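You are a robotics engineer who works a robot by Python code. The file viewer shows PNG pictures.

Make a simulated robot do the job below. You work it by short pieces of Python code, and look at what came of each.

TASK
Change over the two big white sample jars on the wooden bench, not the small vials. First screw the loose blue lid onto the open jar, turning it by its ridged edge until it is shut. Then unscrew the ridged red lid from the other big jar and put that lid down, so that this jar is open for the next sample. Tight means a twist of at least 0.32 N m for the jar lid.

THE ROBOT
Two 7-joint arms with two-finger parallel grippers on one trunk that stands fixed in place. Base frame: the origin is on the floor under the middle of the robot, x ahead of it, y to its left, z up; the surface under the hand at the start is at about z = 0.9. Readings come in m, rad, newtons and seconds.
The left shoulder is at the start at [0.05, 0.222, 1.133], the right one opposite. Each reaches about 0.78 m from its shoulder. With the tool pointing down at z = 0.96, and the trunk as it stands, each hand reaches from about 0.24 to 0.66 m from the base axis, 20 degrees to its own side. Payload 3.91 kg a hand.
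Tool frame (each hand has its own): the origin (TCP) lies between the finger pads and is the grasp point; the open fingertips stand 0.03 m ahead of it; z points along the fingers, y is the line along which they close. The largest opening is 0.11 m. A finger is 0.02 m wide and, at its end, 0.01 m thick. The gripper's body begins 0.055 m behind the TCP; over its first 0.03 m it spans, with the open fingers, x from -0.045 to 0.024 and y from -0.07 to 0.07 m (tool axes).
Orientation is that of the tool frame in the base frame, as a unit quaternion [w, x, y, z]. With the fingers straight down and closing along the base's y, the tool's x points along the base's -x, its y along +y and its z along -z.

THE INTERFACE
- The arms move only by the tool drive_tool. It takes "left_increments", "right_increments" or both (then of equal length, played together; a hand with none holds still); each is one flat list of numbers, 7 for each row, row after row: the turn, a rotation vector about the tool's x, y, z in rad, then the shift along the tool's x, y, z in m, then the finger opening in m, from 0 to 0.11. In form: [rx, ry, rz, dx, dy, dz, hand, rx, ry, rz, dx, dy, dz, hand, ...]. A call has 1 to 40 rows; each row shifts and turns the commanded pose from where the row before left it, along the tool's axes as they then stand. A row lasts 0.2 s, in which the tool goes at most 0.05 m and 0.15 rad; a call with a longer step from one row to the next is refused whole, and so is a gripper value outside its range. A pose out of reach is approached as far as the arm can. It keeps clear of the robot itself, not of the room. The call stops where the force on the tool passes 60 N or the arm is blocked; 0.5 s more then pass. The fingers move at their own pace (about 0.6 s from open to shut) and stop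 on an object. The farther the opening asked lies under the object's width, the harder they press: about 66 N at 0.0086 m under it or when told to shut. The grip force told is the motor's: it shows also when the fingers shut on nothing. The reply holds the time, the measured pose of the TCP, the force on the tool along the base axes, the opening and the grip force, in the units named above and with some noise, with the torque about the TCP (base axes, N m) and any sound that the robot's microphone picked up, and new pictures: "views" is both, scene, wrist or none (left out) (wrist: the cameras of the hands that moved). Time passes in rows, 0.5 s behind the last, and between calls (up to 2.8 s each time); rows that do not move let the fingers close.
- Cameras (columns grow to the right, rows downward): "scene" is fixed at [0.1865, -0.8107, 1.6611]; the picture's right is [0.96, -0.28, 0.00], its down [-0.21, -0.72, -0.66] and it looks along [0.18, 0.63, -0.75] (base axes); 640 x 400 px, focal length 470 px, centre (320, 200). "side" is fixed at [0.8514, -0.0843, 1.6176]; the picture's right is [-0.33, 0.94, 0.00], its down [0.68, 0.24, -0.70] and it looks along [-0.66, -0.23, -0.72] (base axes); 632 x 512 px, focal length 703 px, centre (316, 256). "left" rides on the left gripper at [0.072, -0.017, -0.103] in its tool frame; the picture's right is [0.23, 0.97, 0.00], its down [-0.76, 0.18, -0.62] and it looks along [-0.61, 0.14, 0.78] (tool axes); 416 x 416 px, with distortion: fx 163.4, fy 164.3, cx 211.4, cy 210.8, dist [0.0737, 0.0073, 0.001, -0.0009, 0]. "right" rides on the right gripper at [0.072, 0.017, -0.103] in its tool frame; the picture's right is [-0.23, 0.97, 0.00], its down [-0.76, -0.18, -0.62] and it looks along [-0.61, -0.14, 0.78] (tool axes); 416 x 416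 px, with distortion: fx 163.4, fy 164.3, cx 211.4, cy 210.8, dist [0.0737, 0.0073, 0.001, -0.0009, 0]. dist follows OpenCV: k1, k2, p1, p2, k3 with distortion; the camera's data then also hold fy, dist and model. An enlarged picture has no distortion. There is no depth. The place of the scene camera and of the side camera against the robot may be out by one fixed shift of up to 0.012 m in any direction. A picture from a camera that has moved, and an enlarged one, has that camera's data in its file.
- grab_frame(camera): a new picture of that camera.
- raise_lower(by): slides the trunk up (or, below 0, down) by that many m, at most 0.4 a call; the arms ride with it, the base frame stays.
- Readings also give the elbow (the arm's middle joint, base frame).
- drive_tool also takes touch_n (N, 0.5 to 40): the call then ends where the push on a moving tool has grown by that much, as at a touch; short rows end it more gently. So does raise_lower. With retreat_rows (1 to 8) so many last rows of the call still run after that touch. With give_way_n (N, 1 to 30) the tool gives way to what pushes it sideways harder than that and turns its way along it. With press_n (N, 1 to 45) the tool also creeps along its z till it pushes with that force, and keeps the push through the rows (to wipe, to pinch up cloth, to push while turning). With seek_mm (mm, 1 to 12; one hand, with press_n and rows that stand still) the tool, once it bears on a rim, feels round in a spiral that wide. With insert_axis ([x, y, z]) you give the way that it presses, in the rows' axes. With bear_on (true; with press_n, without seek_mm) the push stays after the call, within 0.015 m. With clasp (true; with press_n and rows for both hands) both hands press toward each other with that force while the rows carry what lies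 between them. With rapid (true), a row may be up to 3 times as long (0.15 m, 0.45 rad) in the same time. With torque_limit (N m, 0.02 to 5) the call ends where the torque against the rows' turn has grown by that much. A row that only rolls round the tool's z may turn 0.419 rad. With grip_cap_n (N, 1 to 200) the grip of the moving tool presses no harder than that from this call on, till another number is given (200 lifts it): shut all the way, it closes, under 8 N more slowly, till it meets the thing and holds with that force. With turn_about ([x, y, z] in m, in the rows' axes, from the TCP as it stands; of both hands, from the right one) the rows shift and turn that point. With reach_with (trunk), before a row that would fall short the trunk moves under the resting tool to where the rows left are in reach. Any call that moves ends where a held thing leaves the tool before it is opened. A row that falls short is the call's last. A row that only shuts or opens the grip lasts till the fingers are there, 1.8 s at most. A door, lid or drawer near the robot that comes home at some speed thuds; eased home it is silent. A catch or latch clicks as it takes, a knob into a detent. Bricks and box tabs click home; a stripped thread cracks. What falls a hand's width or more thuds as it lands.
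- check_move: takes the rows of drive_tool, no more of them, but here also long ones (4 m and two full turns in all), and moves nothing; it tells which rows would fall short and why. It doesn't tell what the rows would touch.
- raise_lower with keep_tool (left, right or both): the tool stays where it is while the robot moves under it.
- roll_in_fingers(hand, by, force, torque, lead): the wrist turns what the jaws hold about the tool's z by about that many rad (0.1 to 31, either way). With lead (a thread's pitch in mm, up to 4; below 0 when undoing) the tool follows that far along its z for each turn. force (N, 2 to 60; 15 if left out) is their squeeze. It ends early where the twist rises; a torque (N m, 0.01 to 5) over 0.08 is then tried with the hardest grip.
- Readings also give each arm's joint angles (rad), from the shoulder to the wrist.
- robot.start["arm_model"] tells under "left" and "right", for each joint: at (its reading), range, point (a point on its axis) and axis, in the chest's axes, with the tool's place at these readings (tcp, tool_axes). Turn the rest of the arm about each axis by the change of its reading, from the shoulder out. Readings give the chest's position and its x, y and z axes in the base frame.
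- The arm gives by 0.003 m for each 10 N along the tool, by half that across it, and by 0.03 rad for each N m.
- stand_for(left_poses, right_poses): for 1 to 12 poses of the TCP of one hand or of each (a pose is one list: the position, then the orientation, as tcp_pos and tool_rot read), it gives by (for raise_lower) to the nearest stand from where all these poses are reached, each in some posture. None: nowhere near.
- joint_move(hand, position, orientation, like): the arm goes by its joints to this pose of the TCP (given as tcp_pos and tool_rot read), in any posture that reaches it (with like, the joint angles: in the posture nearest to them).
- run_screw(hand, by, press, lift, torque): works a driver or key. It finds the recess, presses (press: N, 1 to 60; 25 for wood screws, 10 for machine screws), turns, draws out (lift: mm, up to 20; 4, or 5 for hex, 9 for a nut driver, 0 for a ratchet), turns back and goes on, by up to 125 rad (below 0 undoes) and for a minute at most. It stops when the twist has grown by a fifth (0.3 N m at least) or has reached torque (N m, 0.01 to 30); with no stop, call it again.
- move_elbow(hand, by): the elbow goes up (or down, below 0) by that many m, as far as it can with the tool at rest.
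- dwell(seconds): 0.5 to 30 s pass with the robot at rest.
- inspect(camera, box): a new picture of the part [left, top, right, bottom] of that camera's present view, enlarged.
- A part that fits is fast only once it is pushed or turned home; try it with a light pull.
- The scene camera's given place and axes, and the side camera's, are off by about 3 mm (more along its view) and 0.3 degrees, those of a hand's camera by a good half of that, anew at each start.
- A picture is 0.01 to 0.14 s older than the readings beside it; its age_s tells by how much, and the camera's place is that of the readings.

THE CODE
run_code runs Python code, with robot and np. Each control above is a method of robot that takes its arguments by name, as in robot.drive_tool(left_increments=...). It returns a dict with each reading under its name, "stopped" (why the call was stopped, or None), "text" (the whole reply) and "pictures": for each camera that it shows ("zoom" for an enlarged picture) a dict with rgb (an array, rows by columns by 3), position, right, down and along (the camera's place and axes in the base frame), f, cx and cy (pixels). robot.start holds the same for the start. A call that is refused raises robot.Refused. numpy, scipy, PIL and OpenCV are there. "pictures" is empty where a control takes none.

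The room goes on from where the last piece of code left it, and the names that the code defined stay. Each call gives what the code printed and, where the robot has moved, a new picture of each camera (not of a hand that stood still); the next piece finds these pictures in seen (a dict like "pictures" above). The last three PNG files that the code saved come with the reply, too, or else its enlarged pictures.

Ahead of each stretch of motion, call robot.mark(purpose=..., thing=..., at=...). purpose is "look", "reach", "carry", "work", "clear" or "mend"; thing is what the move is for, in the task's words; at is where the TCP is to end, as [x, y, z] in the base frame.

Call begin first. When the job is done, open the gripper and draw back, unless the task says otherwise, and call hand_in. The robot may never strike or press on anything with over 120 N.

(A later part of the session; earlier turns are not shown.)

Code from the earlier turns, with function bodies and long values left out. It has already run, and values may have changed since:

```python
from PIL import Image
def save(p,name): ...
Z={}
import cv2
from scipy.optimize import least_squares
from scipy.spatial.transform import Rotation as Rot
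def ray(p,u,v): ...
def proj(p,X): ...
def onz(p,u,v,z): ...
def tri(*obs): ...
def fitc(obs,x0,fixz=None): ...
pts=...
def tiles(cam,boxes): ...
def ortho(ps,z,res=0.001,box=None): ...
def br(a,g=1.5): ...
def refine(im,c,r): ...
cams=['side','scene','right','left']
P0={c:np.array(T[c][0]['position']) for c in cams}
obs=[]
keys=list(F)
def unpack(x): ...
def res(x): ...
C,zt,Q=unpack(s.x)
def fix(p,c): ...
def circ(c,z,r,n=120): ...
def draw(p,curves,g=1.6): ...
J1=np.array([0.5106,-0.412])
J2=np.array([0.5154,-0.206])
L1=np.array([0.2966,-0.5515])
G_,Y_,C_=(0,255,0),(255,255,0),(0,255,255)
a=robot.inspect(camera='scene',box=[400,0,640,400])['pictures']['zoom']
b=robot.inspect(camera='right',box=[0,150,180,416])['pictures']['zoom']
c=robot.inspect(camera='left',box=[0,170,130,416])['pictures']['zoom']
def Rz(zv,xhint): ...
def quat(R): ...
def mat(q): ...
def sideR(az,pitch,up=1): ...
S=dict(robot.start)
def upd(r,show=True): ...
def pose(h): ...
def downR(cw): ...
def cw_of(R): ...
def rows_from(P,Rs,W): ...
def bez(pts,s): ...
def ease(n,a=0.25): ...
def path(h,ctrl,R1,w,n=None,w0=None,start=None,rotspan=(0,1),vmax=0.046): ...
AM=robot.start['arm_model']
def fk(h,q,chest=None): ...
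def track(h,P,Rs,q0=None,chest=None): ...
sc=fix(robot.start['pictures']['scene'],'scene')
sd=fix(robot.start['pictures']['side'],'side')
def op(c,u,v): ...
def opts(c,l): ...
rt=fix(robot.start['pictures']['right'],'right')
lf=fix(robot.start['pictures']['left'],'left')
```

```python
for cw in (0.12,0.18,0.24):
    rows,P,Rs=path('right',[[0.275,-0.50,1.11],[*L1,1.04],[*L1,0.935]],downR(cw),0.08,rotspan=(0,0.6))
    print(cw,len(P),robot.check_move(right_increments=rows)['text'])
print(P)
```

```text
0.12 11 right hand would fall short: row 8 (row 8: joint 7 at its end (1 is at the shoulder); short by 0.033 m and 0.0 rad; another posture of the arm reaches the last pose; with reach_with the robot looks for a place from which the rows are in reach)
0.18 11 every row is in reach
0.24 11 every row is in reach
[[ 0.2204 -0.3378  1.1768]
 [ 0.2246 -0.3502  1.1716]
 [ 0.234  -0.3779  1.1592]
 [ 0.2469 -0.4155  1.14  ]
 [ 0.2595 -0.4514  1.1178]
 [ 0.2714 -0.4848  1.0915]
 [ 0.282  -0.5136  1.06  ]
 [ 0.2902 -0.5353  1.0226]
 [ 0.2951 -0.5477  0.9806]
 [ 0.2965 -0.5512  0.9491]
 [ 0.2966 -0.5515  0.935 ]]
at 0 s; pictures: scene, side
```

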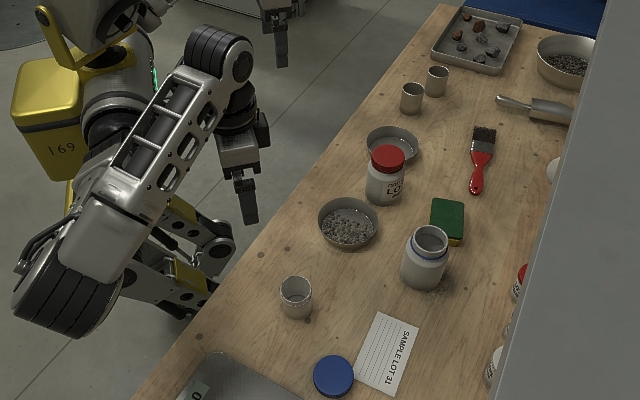

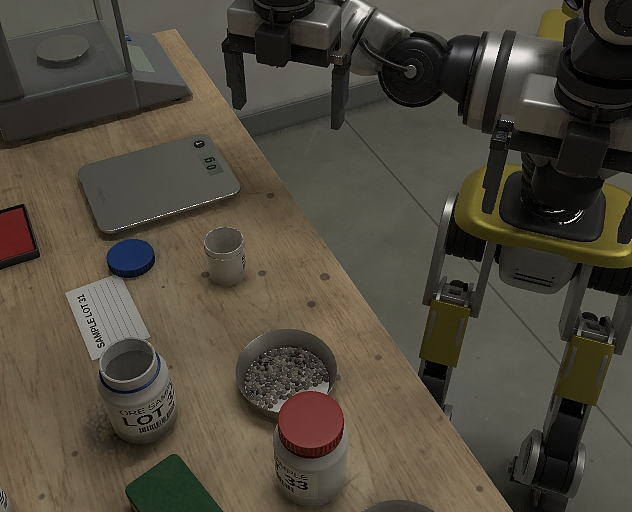

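```python
rows,P,Rs=path('right',[[0.275,-0.50,1.11],[*L1,1.06],[*L1,0.972]],downR(0.2),0.08,rotspan=(0,0.6))
robot.mark(purpose='reach',thing='blue lid',at=[float(L1[0]),float(L1[1]),0.933])
r=upd(robot.drive_tool(right_increments=rows))
Z['pre_r']=robot.inspect(camera='right',box=[120,90,300,270])['pictures']['zoom']
Z['pre_s']=robot.inspect(camera='side',box=[60,160,210,300])['pictures']['zoom']
Image.fromarray(draw(fix(Z['pre_r'],'left') if False else Z['pre_r'],[(circ(L1,0.9159,.0316),G_),(circ(L1,0.901,.032),Y_)])).resize((832,832)).save('a.png')
Image.fromarray(br(Z['pre_s']['rgb'])).save('b.png')
```

```text
clock: 2.3
left_tcp_pos: [0.3401, -0.0299, 1.2055]
left_tool_rot: [0.001, 0.0, 1.0, 0.001]
left_contact_force: [-0.8, -0.1, 0.9]
left_ft_torque: [-0.02, -0.02, 0.01]
left_width: 0.1102
left_grip_force: 0.1
left_joint angles: [2.089, 0.108, -1.29, 1.449, -1.065, 1.927, -1.632]
left_elbow: [0.3073, 0.2337, 1.2896]
right_tcp_pos: [0.2964, -0.5517, 0.9698]
right_tool_rot: [0.0, 0.101, 0.995, 0.0]
right_contact_force: [0.5, 0.3, -0.5]
right_ft_torque: [-0.04, -0.01, 0.02]
right_width: 0.08
right_grip_force: 0.1
right_joint angles: [0.81, 1.841, -0.909, 1.719, -1.398, 1.466, -3.004]
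right_elbow: [0.0113, -0.5111, 1.1874]
right joints allow a turn about the tool's z of: [6.283, 0.0]
trunk travel left (down, up): [-0.375, 0.107]
chest position: [-0.0005, -0.0008, 1.1332]
chest axes: [[1.0, 0.0, 0.0], [0.0, 1.0, 0.0], [0.0, 0.0, 1.0]]
at 2 s; pictures: scene, right, side, a.png, b.png
```

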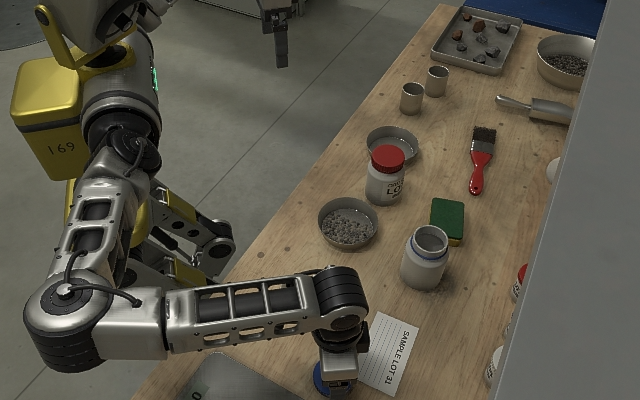

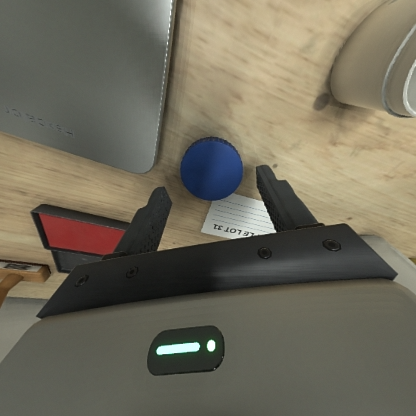

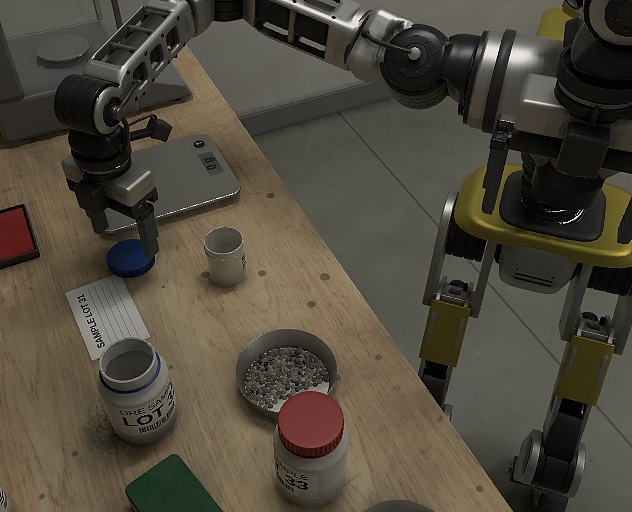

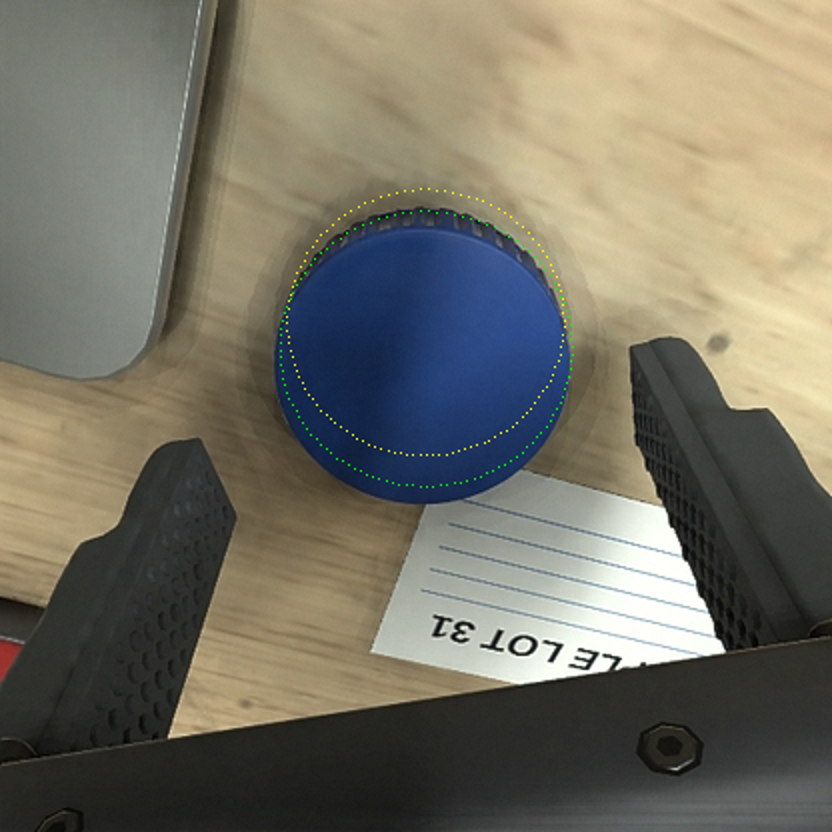

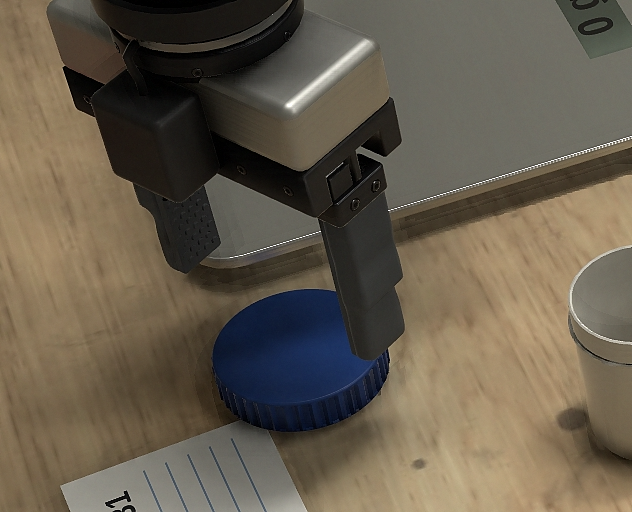

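```python
def tool2w(h,X):
    p,R=pose(h);return np.atleast_2d(X)@R.T+p
def fingerlines(h,w=None):
    w=(S[h+'_width'] if w is None else w)/2;out=[]
    for s in(-1,1):
        t=np.linspace(0,1,25)[:,None]
        for a,b in [((-.01,s*w,.03),(.01,s*w,.03)),((-.01,s*w,.03),(-.01,s*w,-.02)),((.01,s*w,.03),(.01,s*w,-.02)),((.01,s*w,.03),(.01,s*(w+.01),.03))]:
            out.append(np.array(a)*(1-t)+np.array(b)*t)
    return tool2w(h,np.vstack(out))
za=robot.inspect(camera='right',box=[130,170,200,240])['pictures']['zoom']
zb=robot.inspect(camera='right',box=[235,150,305,220])['pictures']['zoom']
zc=robot.inspect(camera='right',box=[175,130,250,205])['pictures']['zoom'];Z['pre_lid']=zc
Image.fromarray(np.hstack([draw(z,[(fingerlines('right'),G_)],2.5) for z in(za,zb)]+[br(zc['rgb'])])).resize((1872,624)).save('a.png')
Image.fromarray(draw(fix(Z['pre_s'],'side'),[(fingerlines('right'),G_)],2.2)).resize((1264,1024)).save('b.png')
p,R=pose('right')
for z in (za,zb,zc): print(R.T@(z['position']-p),R.T@z['along'],z['position'])
```

```text
[ 0.0711  0.0162 -0.1034] [-0.6056 -0.144   0.7827] [ 0.23   -0.5215  1.0732]
[ 0.0711  0.0162 -0.1034] [-0.6056 -0.144   0.7827] [ 0.23   -0.5215  1.0732]
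[ 0.0711  0.0162 -0.1034] [-0.6056 -0.144   0.7827] [ 0.23   -0.5215  1.0732]
at 2 s; pictures: a.png, b.png
```

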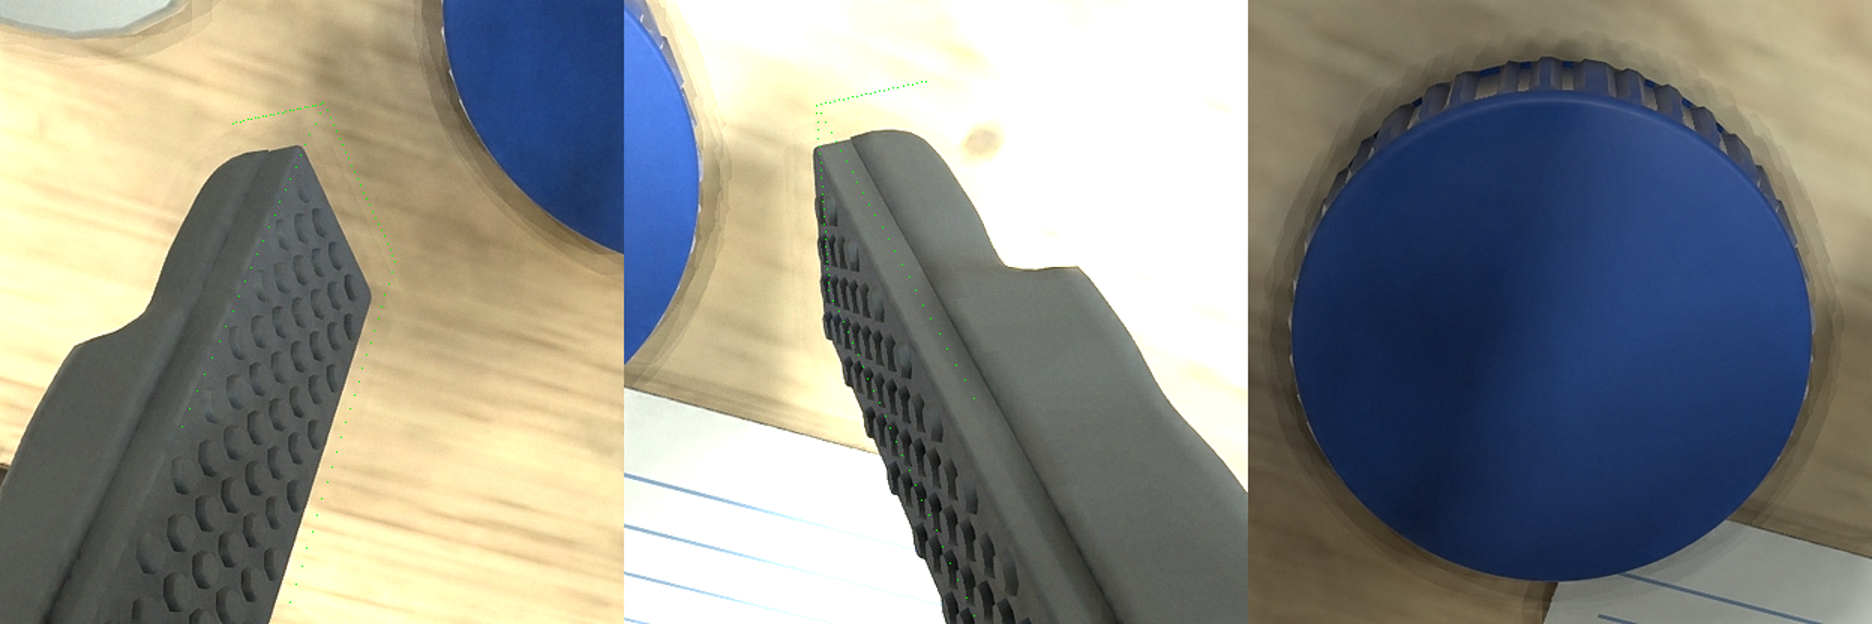

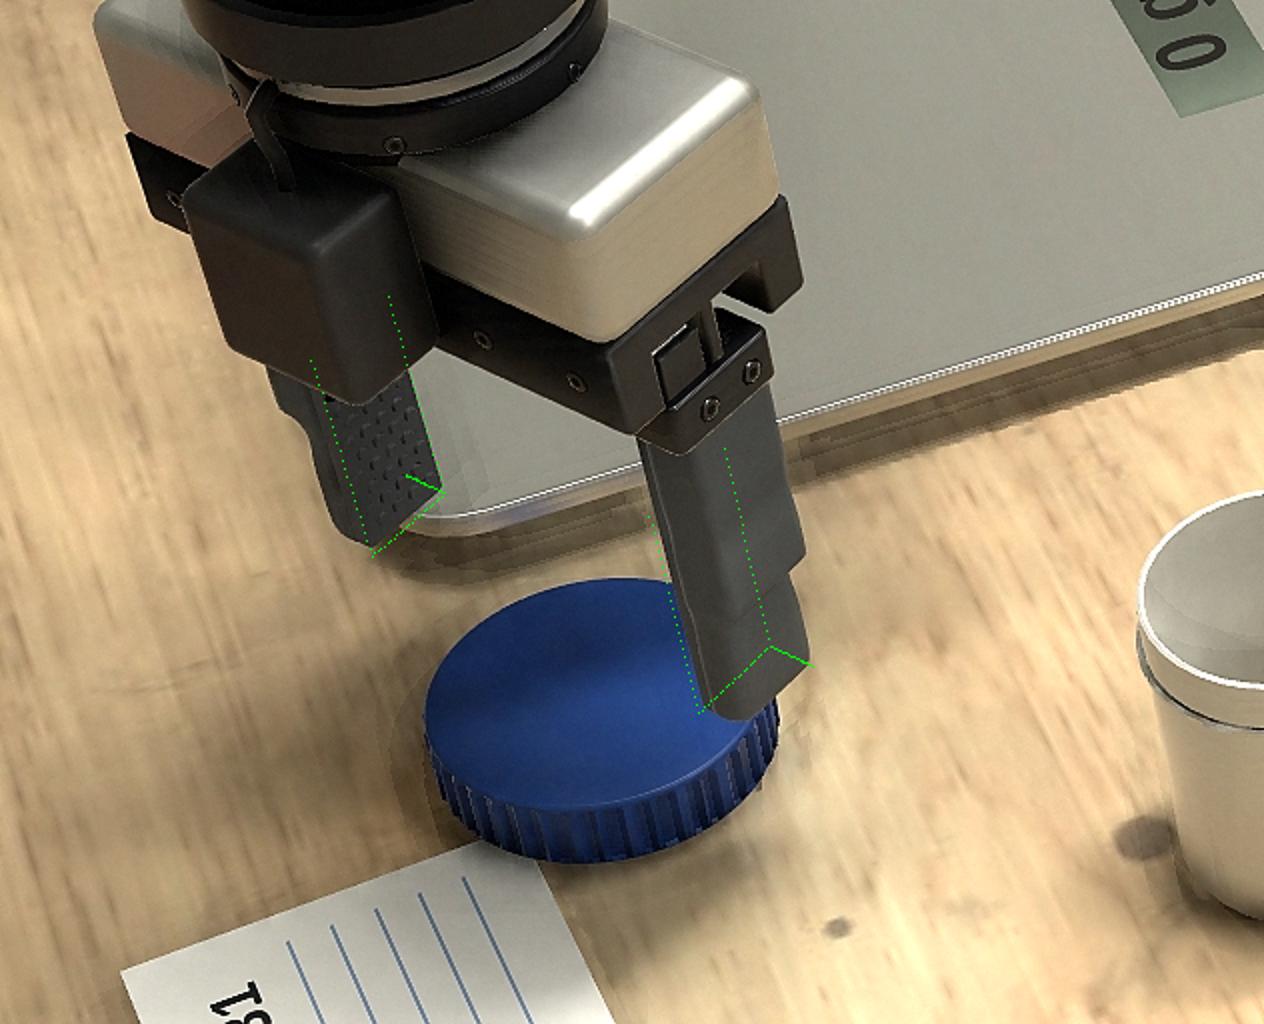

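```python
def edgepts(p,mask,n=24):
    cs,_=cv2.findContours(mask.astype(np.uint8),cv2.RETR_EXTERNAL,cv2.CHAIN_APPROX_NONE);c=max(cs,key=len)[:,0,:]
    return c[np.linspace(0,len(c)-1,n).astype(int)]+0.5
lidpts_r=[((u-1248)/1.5,v/1.5) for u,v in [(1293,340),(1812,330),(1555,90),(1550,581),(1380,148),(1730,149),(1370,510),(1735,510)]]
pR0=(np.array(robot.start['right_tcp_pos']),mat(robot.start['right_tool_rot']))
pL0=(np.array(robot.start['left_tcp_pos']),mat(robot.start['left_tool_rot']))
pR1=pose('right')
def fixh(p,t,w,Rt):
    R=Rot.from_rotvec(Rt@w);q=dict(p);q['position']=np.array(p['position'])+Rt@t
    for a in('right','down','along'):q[a]=R.apply(p[a])
    return q
def fixw(p,t,w): return fixh(p,t,w,np.eye(3))
tipobs=[(za,(1,-1),(200.7,97.3)),(za,(-1,-1),(248,198)),(zb,(1,1),(127.3,98.7)),(zb,(-1,1),(134.7,223))]
tipside=[((-1,-1),(186,274)),((1,-1),(220.5,243.5)),((-1,1),(354,352.5))]
def unp(x):
    d={c:(x[6*i:6*i+3],x[6*i+3:6*i+6]) for i,c in enumerate(cams)}
    return d,x[24],x[25:28],x[28:32],x[32:36],x[36:40],x[40:].reshape(-1,2)
def res2(x):
    C,z,(hw,tz,dw),cl,co,cr,Q=unp(x);r=[]
    Rt={'side':np.eye(3),'scene':np.eye(3),'right':pR0[1],'left':pL0[1]}
    for k,c,d in obs:
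        t,w=C[c];dd=Rot.from_rotvec(Rt[c]@w).apply(d);o=P0[c]+Rt[c]@t
        X=o+dd*(z-o[2])/dd[2];r+=list((X[:2]-Q[keys.index(k)])/(0.0008 if k.startswith('c') else 0.0005))
    for c in cams:
        t,w=C[c];f=c in('side','scene')
        r+=list(t/(0.006 if f else 0.002))+list(w/(0.005 if f else 0.003))
    def cres(p,pp,cc,sg): return [(np.linalg.norm(onz(p,u,v,cc[2])[:2]-cc[:2])-cc[3])/sg for u,v in pp]
    for n,cc in(('lid',cl),('open',co),('red',cr)):
        r+=cres(fixw(Z['s_'+n],*C['side']),pts['s_'+n],cc,0.0007)+cres(fixw(Z['c_'+n],*C['scene']),pts['c_'+n],cc,0.0007)
    r+=cres(fixh(zc,*C['right'],pR1[1]),lidpts_r,cl,0.0005)
    for p,(sx,sy),uv in tipobs:
        X=pR1[0]+pR1[1]@[sx*hw,sy*(0.04+dw),tz];r+=list((proj(fixh(p,*C['right'],pR1[1]),X)[0]-uv)/3)
    for (sx,sy),uv in tipside:
        X=pR1[0]+pR1[1]@[sx*hw,sy*(0.04+dw),tz];r+=list((proj(fixw(Z['pre_s'],*C['side']),X)[0]-uv)/2)
    r+=[(hw-0.0095)/0.001,(tz-0.0295)/0.0007,dw/0.0005]
    return np.array(r)
x0=np.r_[np.zeros(24),0.901,0.009,0.03,0,*L1,0.916,0.0316,*J1,1.013,0.029,*J2,1.016,0.032,Q.ravel()]
s2=least_squares(res2,x0,x_scale=0.001)
C2,zt,tip,cl,co,cr,Q2=unp(s2.x);print(s2.cost,len(s2.fun),zt,tip,cl,co,cr,sep='\n')
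for c in cams:print(c,*C2[c])
print(np.sqrt(np.diag(np.linalg.inv(s2.jac.T@s2.jac)))[24:40])
print(s2.fun[-25:])
```

```text
36.864991046632746
163
0.8997576375019913
[0.0097 0.029  0.0003]
[ 0.297  -0.5512  0.9155  0.0318]
[ 0.5108 -0.4114  1.0124  0.0291]
[ 0.5152 -0.2052  1.0154  0.0321]
side [0.0051 0.0036 0.0009] [ 0.0012 -0.0008  0.0014]
scene [ 0.0095 -0.0001 -0.0049] [-0.0052 -0.0024 -0.0019]
right [0.0018 0.0018 0.0045] [ 0.0015 -0.004  -0.0004]
left [ 0.0016 -0.0004 -0.0009] [ 0.0011  0.0006 -0.0024]
[0.0009 0.0002 0.0006 0.0003 0.0003 0.0003 0.0008 0.0002 0.0007 0.0007 0.001  0.0002 0.0009 0.001  0.0011 0.0002]
[-0.7182 -0.5036  0.3345  1.4067  0.5134  1.1511  0.297   0.4468  0.1254  0.0859  0.4449  0.3902  0.0674 -0.0526  0.4074 -1.6445 -0.1256 -0.0927  0.2773
  0.0315 -1.9063  0.1239  0.167  -0.7106  0.575 ]
at 2 s; pictures: none, as the robot has not moved
```

```python
L1=cl[:2].copy();J1=co[:2].copy();J2=cr[:2].copy()
def fx(p,c):
    return fixw(p,*C2[c]) if c in('side','scene') else fixh(p,*C2[c],pose(c)[1])
def zoom(c,box): return fx(robot.inspect(camera=c,box=[int(b) for b in box])['pictures']['zoom'],c)
def still(w,n=1): return [0.,0,0,0,0,0,float(w)]*n
rows,P,Rs=path('right',[[*L1,0.9328]],downR(0.21),0.08,n=4)
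robot.mark(purpose='reach',thing='blue lid',at=[float(L1[0]),float(L1[1]),0.933])
r=upd(robot.drive_tool(right_increments=rows+still(0.08)+still(0.05),views='none'))
g_r=zoom('right',[150,140,290,280]);g_s=zoom('side',[85,200,185,300])
Image.fromarray(draw(g_r,[(circ(L1,0.9155,.0318),G_)])).resize((832,832)).save('a.png')
Image.fromarray(br(g_s['rgb'],2)).save('b.png')
```

```text
clock: 4.0
left_tcp_pos: [0.3401, -0.0299, 1.2055]
left_tool_rot: [0.001, 0.0, 1.0, 0.001]
left_contact_force: [0.5, -0.3, 0.3]
left_mean force: [0.08, -0.18, 0.07]
left_ft_torque: [0.04, 0.01, -0.02]
left_width: 0.1102
left_grip_force: 0.1
left_joint angles: [2.089, 0.108, -1.29, 1.449, -1.065, 1.927, -1.634]
left_elbow: [0.3073, 0.2337, 1.2896]
right_tcp_pos: [0.2966, -0.5513, 0.9336]
right_tool_rot: [-0.001, 0.103, 0.995, -0.001]
right_contact_force: [0.5, -0.5, 0.1]
right_mean force: [-0.08, -0.25, 0.03]
right_ft_torque: [-0.01, 0.0, -0.01]
right_width: 0.0628
right_grip_force: 65.7
right_joint angles: [0.773, 1.826, -0.988, 1.724, -1.419, 1.351, -2.997]
right_elbow: [0.0177, -0.5141, 1.1852]
right joints allow a turn about the tool's z of: [5.934, 0.0]
trunk travel left (down, up): [-0.375, 0.107]
chest position: [-0.0005, -0.0008, 1.1332]
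chest axes: [[1.0, 0.0, 0.0], [0.0, 1.0, 0.0], [0.0, 0.0, 1.0]]
at 4 s; pictures: scene, right, side, a.png, b.png
```

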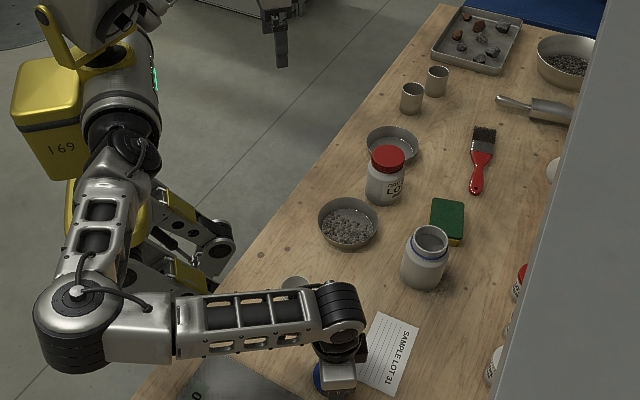

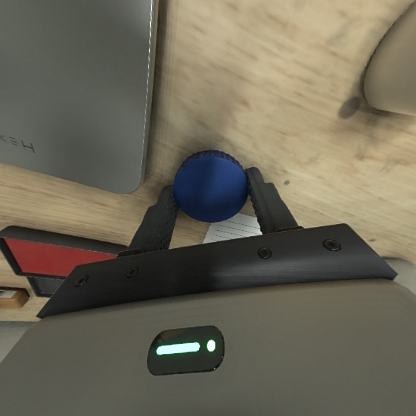

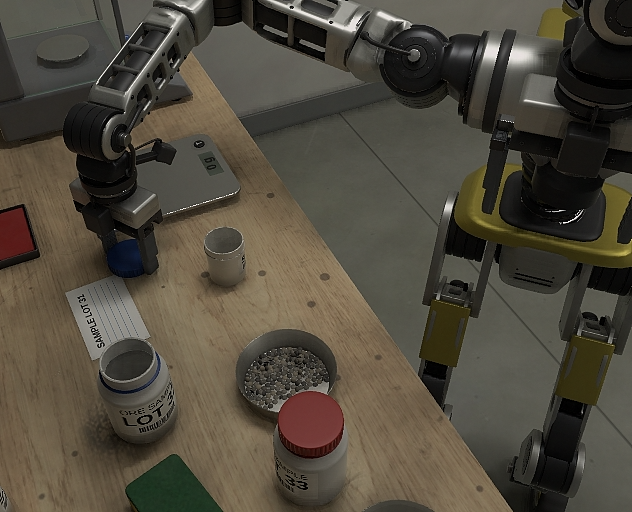

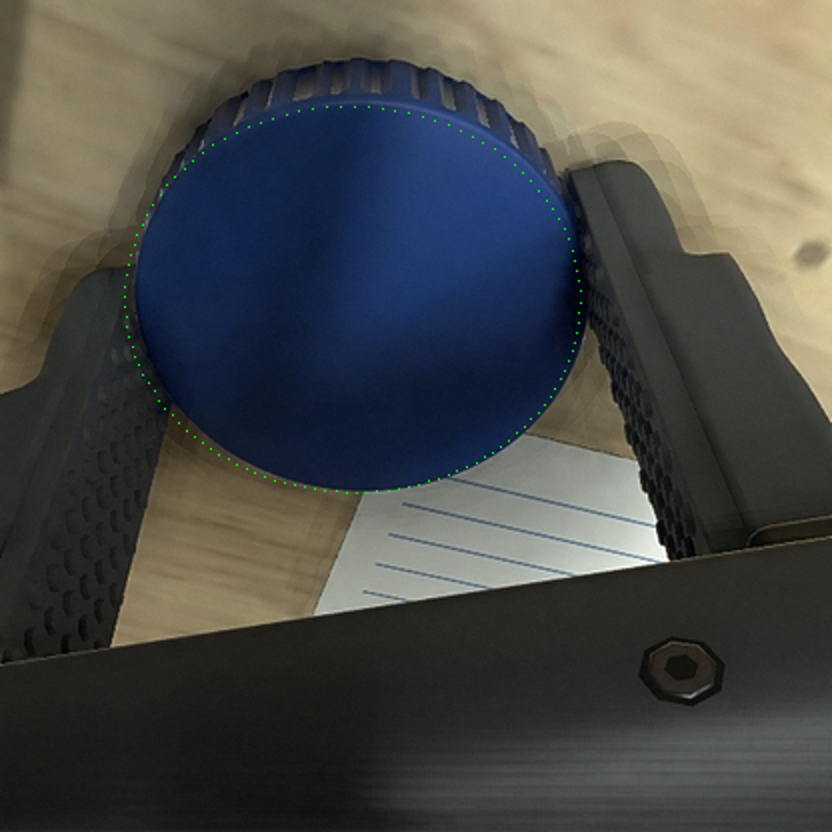

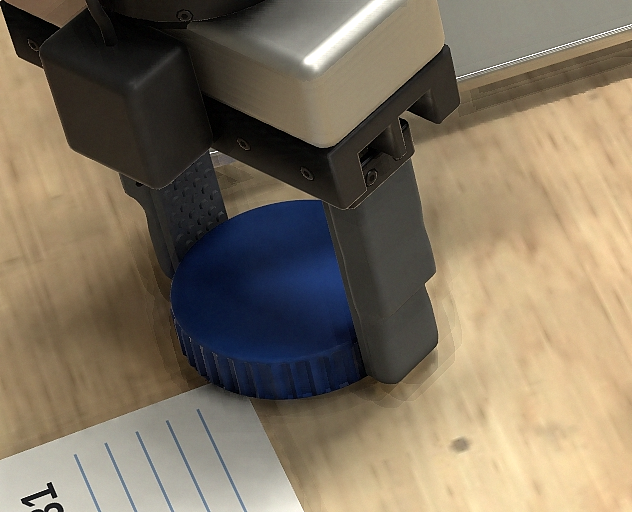

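```python
rows,P,Rs=path('right',[[*L1,1.08],[0.42,-0.47,1.13],[*J1,1.13],[*J1,1.06]],downR(0.1),0.05,rotspan=(0.35,0.9))
print(np.c_[P,np.linalg.norm(P[:,:2]-J1,axis=1)])
ck=robot.check_move(right_increments=rows)['text'];print(ck)
if 'every row' in ck:
    robot.mark(purpose='carry',thing='blue lid',at=[float(J1[0]),float(J1[1]),1.035])
    r=upd(robot.drive_tool(right_increments=rows,views='none'))
    h_r=zoom('right',[150,110,280,240]);h_s=zoom('side',[50,270,210,450]);h_c=zoom('scene',[380,180,490,295])
    lc=tool2w('right',[0,0,0.018])[0]
    cur=[(circ(J1,1.0124,.0291),G_),(circ(J1,0.997,.032),G_),(circ(lc,lc[2],.0318),Y_),(circ(lc,lc[2]-.0145,.032),Y_)]
    Image.fromarray(draw(h_r,cur)).resize((832,832)).save('a.png')
    Image.fromarray(draw(h_s,cur,2)).resize((1264,1024)).save('b.png')
    Image.fromarray(draw(h_c,cur,2)).resize((1280,800)).save('c.png')
```

```text
[[ 0.2966 -0.5513  0.9336  0.2558]
 [ 0.297  -0.5511  0.9464  0.2554]
 [ 0.3006 -0.5487  0.9743  0.2511]
 [ 0.3135 -0.5403  1.0138  0.2357]
 [ 0.3346 -0.5264  1.0477  0.2104]
 [ 0.362  -0.5084  1.0746  0.1776]
 [ 0.3935 -0.4878  1.0941  0.1399]
 [ 0.4276 -0.4655  1.1059  0.0992]
 [ 0.463  -0.4424  1.1086  0.0569]
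 [ 0.4965 -0.4206  1.0956  0.0171]
 [ 0.5095 -0.4122  1.0727  0.0015]
 [ 0.5108 -0.4114  1.06    0.    ]]
every row is in reach
clock: 7.4
left_tcp_pos: [0.3401, -0.0299, 1.2056]
left_tool_rot: [0.001, 0.0, 1.0, 0.001]
left_contact_force: [0.4, -0.4, 0.6]
left_ft_torque: [0.02, 0.01, 0.0]
left_width: 0.1102
left_grip_force: 0.0
left_joint angles: [2.089, 0.108, -1.292, 1.45, -1.065, 1.927, -1.632]
left_elbow: [0.3073, 0.2337, 1.2896]
right_tcp_pos: [0.511, -0.4119, 1.0617]
right_tool_rot: [0.001, 0.054, 0.999, 0.001]
right_contact_force: [0.5, 0.2, -0.3]
right_ft_torque: [-0.01, 0.02, 0.02]
right_width: 0.0628
right_grip_force: 66.3
right_joint angles: [1.773, 0.951, -1.492, 1.164, -1.559, 1.836, -2.817]
right_elbow: [0.2355, -0.4533, 1.175]
right joints allow a turn about the tool's z of: [5.76, -0.175]
trunk travel left (down, up): [-0.375, 0.107]
chest position: [-0.0002, -0.0002, 1.1351]
chest axes: [[1.0, 0.0001, 0.0001], [-0.0001, 1.0, 0.0], [-0.0001, 0.0, 1.0]]
at 7 s; pictures: scene, right, side, a.png, b.png, c.png
```

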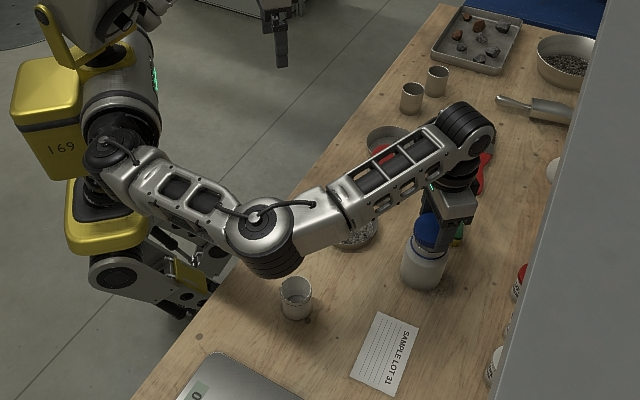

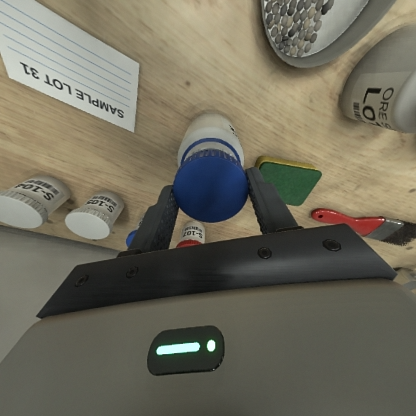

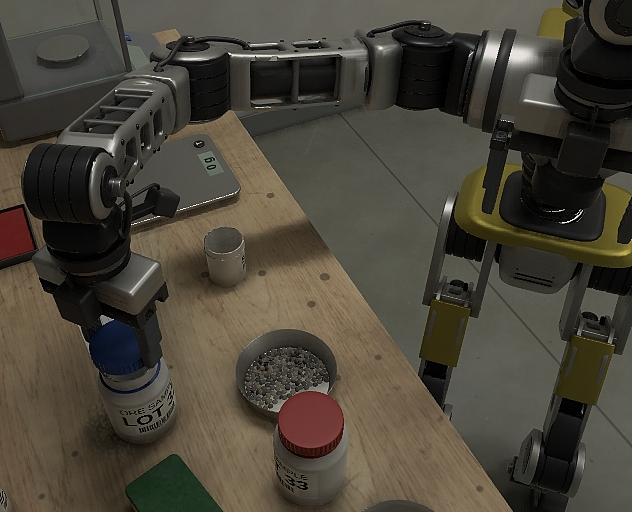

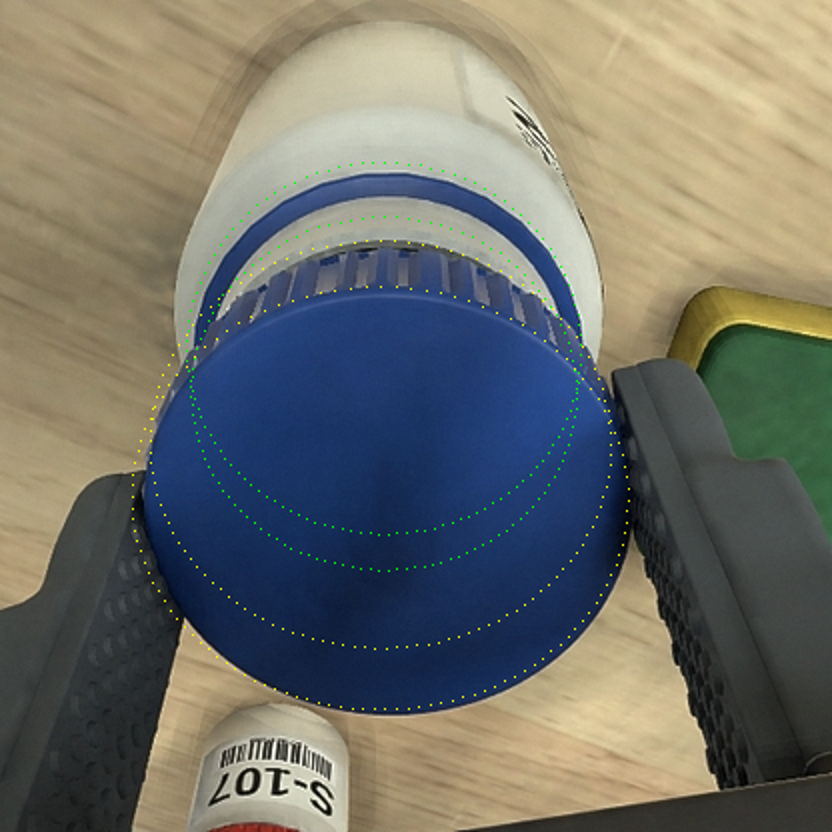

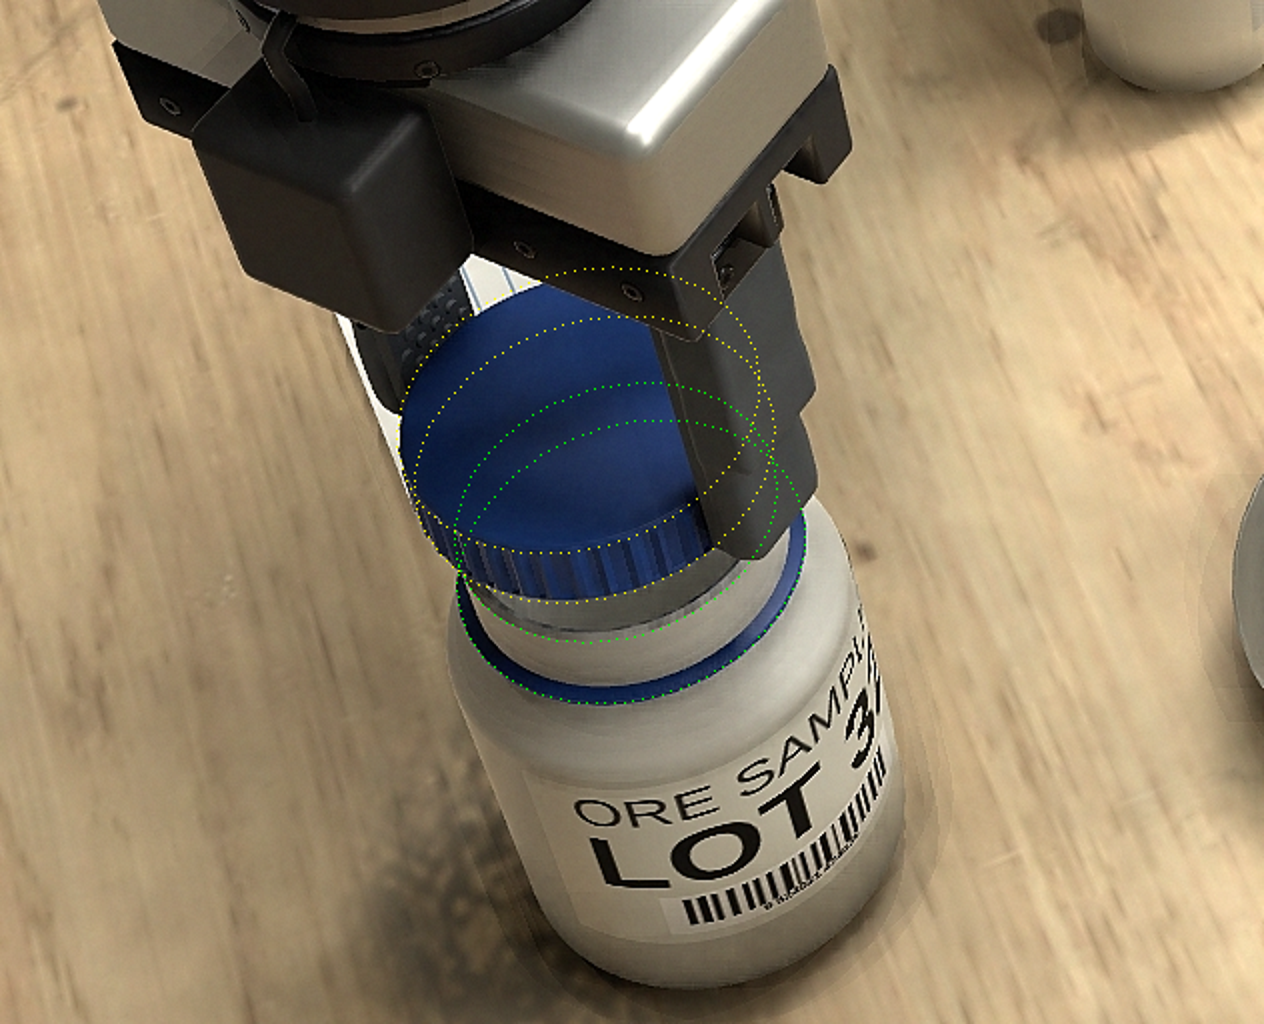

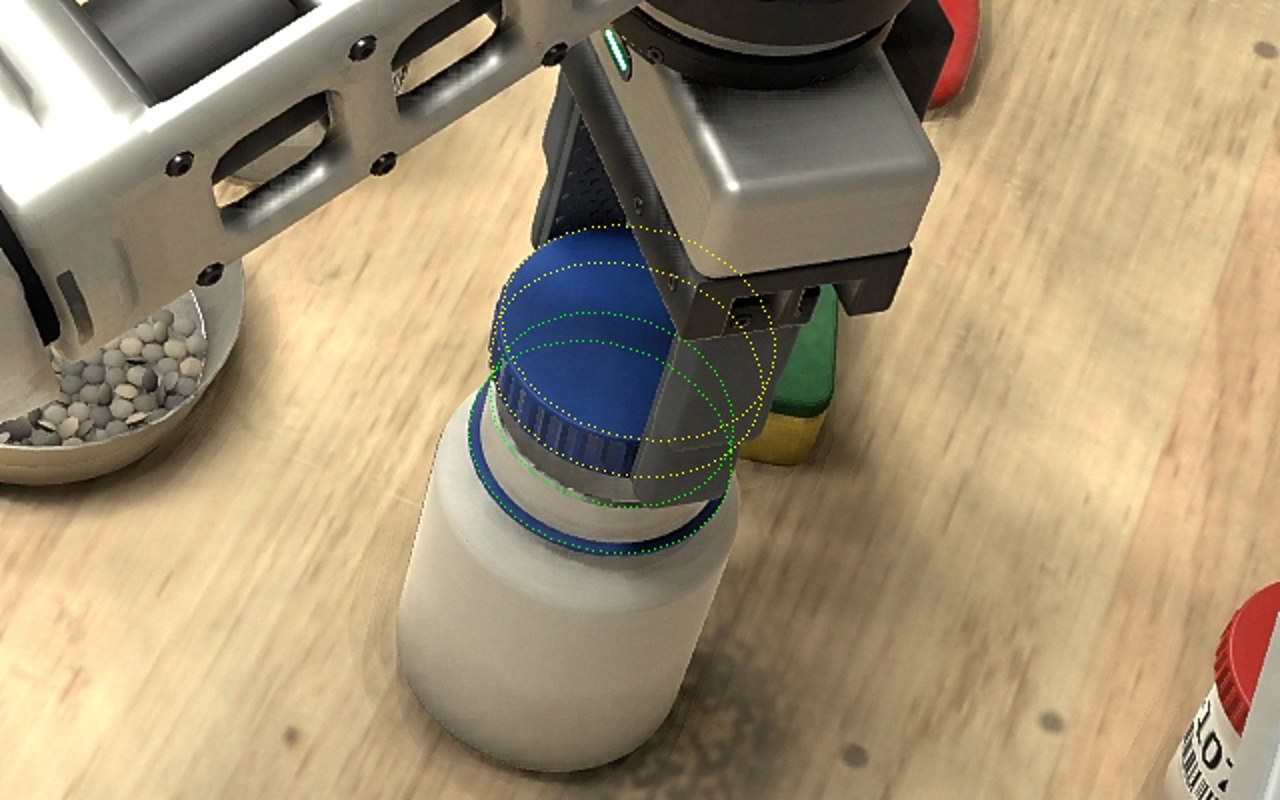

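```python
rows,P,Rs=path('right',[[0.5112,-0.4114,1.05],[0.5112,-0.4114,1.05],[0.5112,-0.4114,1.033]],downR(0.1),0.05,n=9)
robot.mark(purpose='carry',thing='blue lid',at=[0.5112,-0.4114,1.036])
r=upd(robot.drive_tool(right_increments=rows,touch_n=4,views='none'))
def look(J,boxs=[50,270,210,450],boxc=[380,180,490,295],extra=[]):
    global h_r,h_s,h_c
    h_r=zoom('right',[150,110,280,240]);h_s=zoom('side',boxs);h_c=zoom('scene',boxc)
    cur=[(circ(J,1.0154,.0318),G_),(circ(J,0.997,.032),G_),(circ(J,0.906,.038),C_)]+extra
    Image.fromarray(draw(h_r,[])).resize((832,832)).save('a.png')
    Image.fromarray(draw(h_s,cur,2)).resize((1264,1024)).save('b.png')
    Image.fromarray(draw(h_c,cur,2)).resize((1280,800)).save('c.png')
look(J1)
```

```text
clock: 9.3
left_tcp_pos: [0.34, -0.0298, 1.2055]
left_tool_rot: [0.001, 0.0, 1.0, 0.001]
left_contact_force: [0.3, 0.2, 0.7]
left_ft_torque: [0.0, 0.02, 0.04]
left_width: 0.1102
left_grip_force: 0.1
left_joint angles: [2.089, 0.106, -1.29, 1.447, -1.065, 1.929, -1.634]
left_elbow: [0.3073, 0.2337, 1.2896]
right_tcp_pos: [0.5111, -0.4119, 1.0452]
right_tool_rot: [0.002, 0.048, 0.999, -0.001]
right_contact_force: [-0.6, -0.2, 0.7]
right_ft_torque: [0.0, 0.06, 0.03]
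right_width: 0.0628
right_grip_force: 65.8
right_joint angles: [1.773, 0.963, -1.545, 1.185, -1.536, 1.789, -2.819]
right_elbow: [0.2314, -0.4563, 1.1739]
right joints allow a turn about the tool's z of: [5.76, -0.175]
trunk travel left (down, up): [-0.376, 0.106]
chest position: [-0.0004, -0.0006, 1.1342]
chest axes: [[1.0, 0.0, 0.0001], [0.0, 1.0, 0.0], [-0.0001, 0.0, 1.0]]
stopped in row 7 (right hand): the force on the tool changed by as much as was asked; the commanded pose now lies on the row's line, as far along as the tool got
at 9 s; pictures: scene, right, side, a.png, b.png, c.png
```

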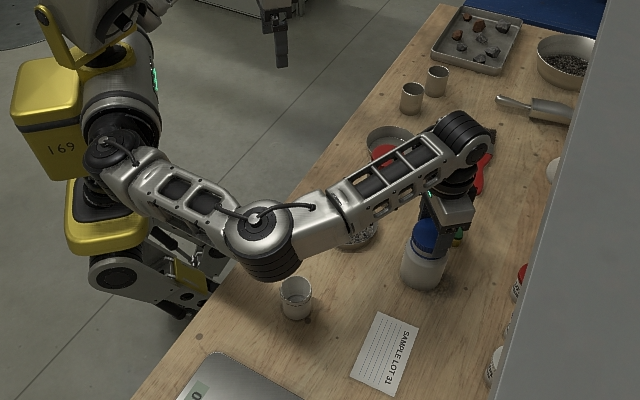

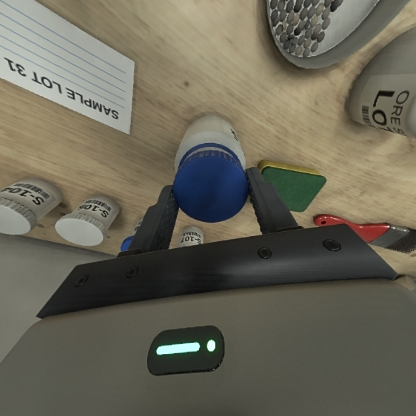

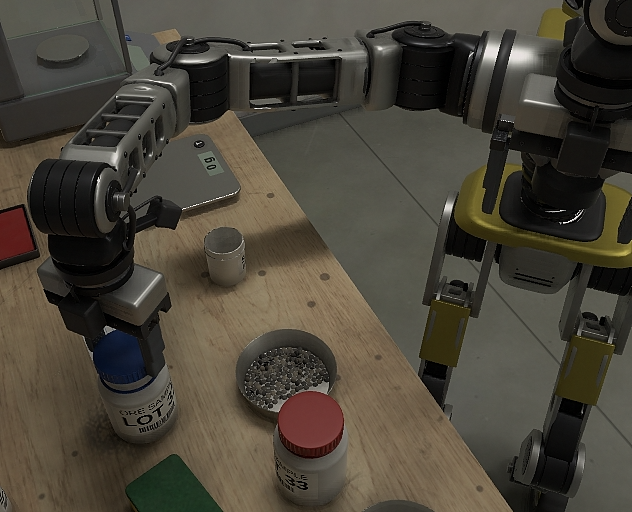

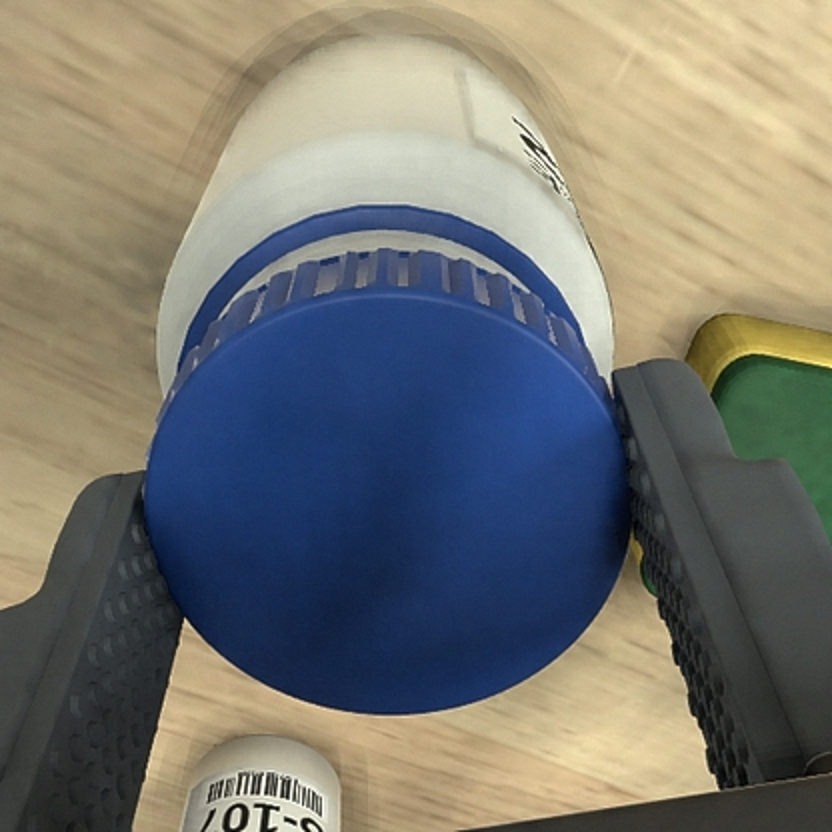

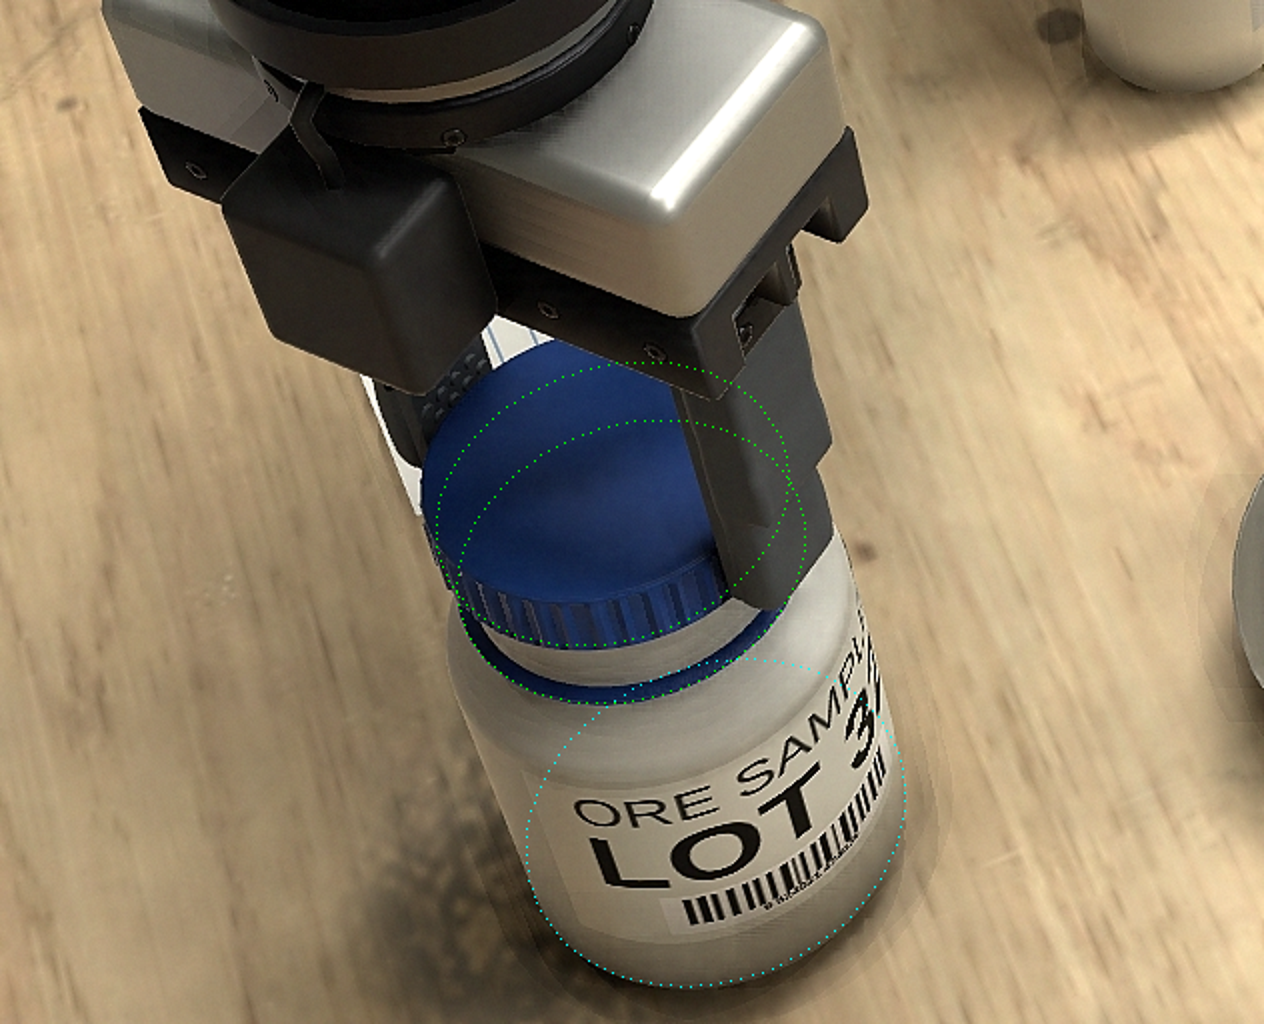

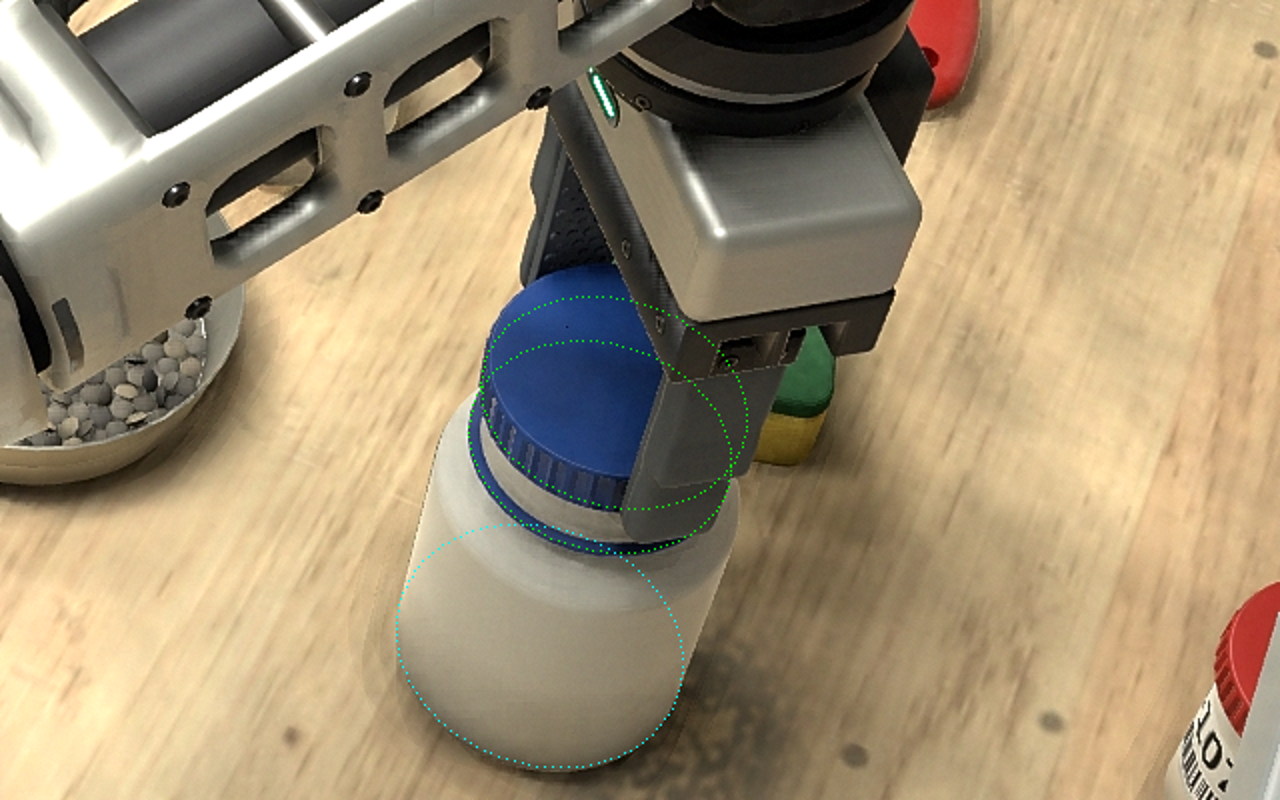

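```python
k_s=zoom('side',[85,320,175,405]);k_c=zoom('scene',[400,210,460,270]);k_r=zoom('right',[165,135,260,230])
lc=tool2w('right',[0,0,0.018])[0];print(lc)
cur=[(circ(J1,0.997,.032),G_),(circ(J1,1.000,.0291),G_),(circ(J1,1.0272,.0318),Y_),(circ(J1,1.0125,.032),Y_)]
Image.fromarray(draw(k_s,cur,2.2)).resize((1264,1024)).save('a.png')
Image.fromarray(draw(k_c,cur,2)).resize((1280,800)).save('b.png')
Image.fromarray(draw(k_r,cur,1.5)).resize((1040,1040)).save('c.png')
```

```text
[ 0.5112 -0.4119  1.0272]
at 9 s; pictures: a.png, b.png, c.png
```

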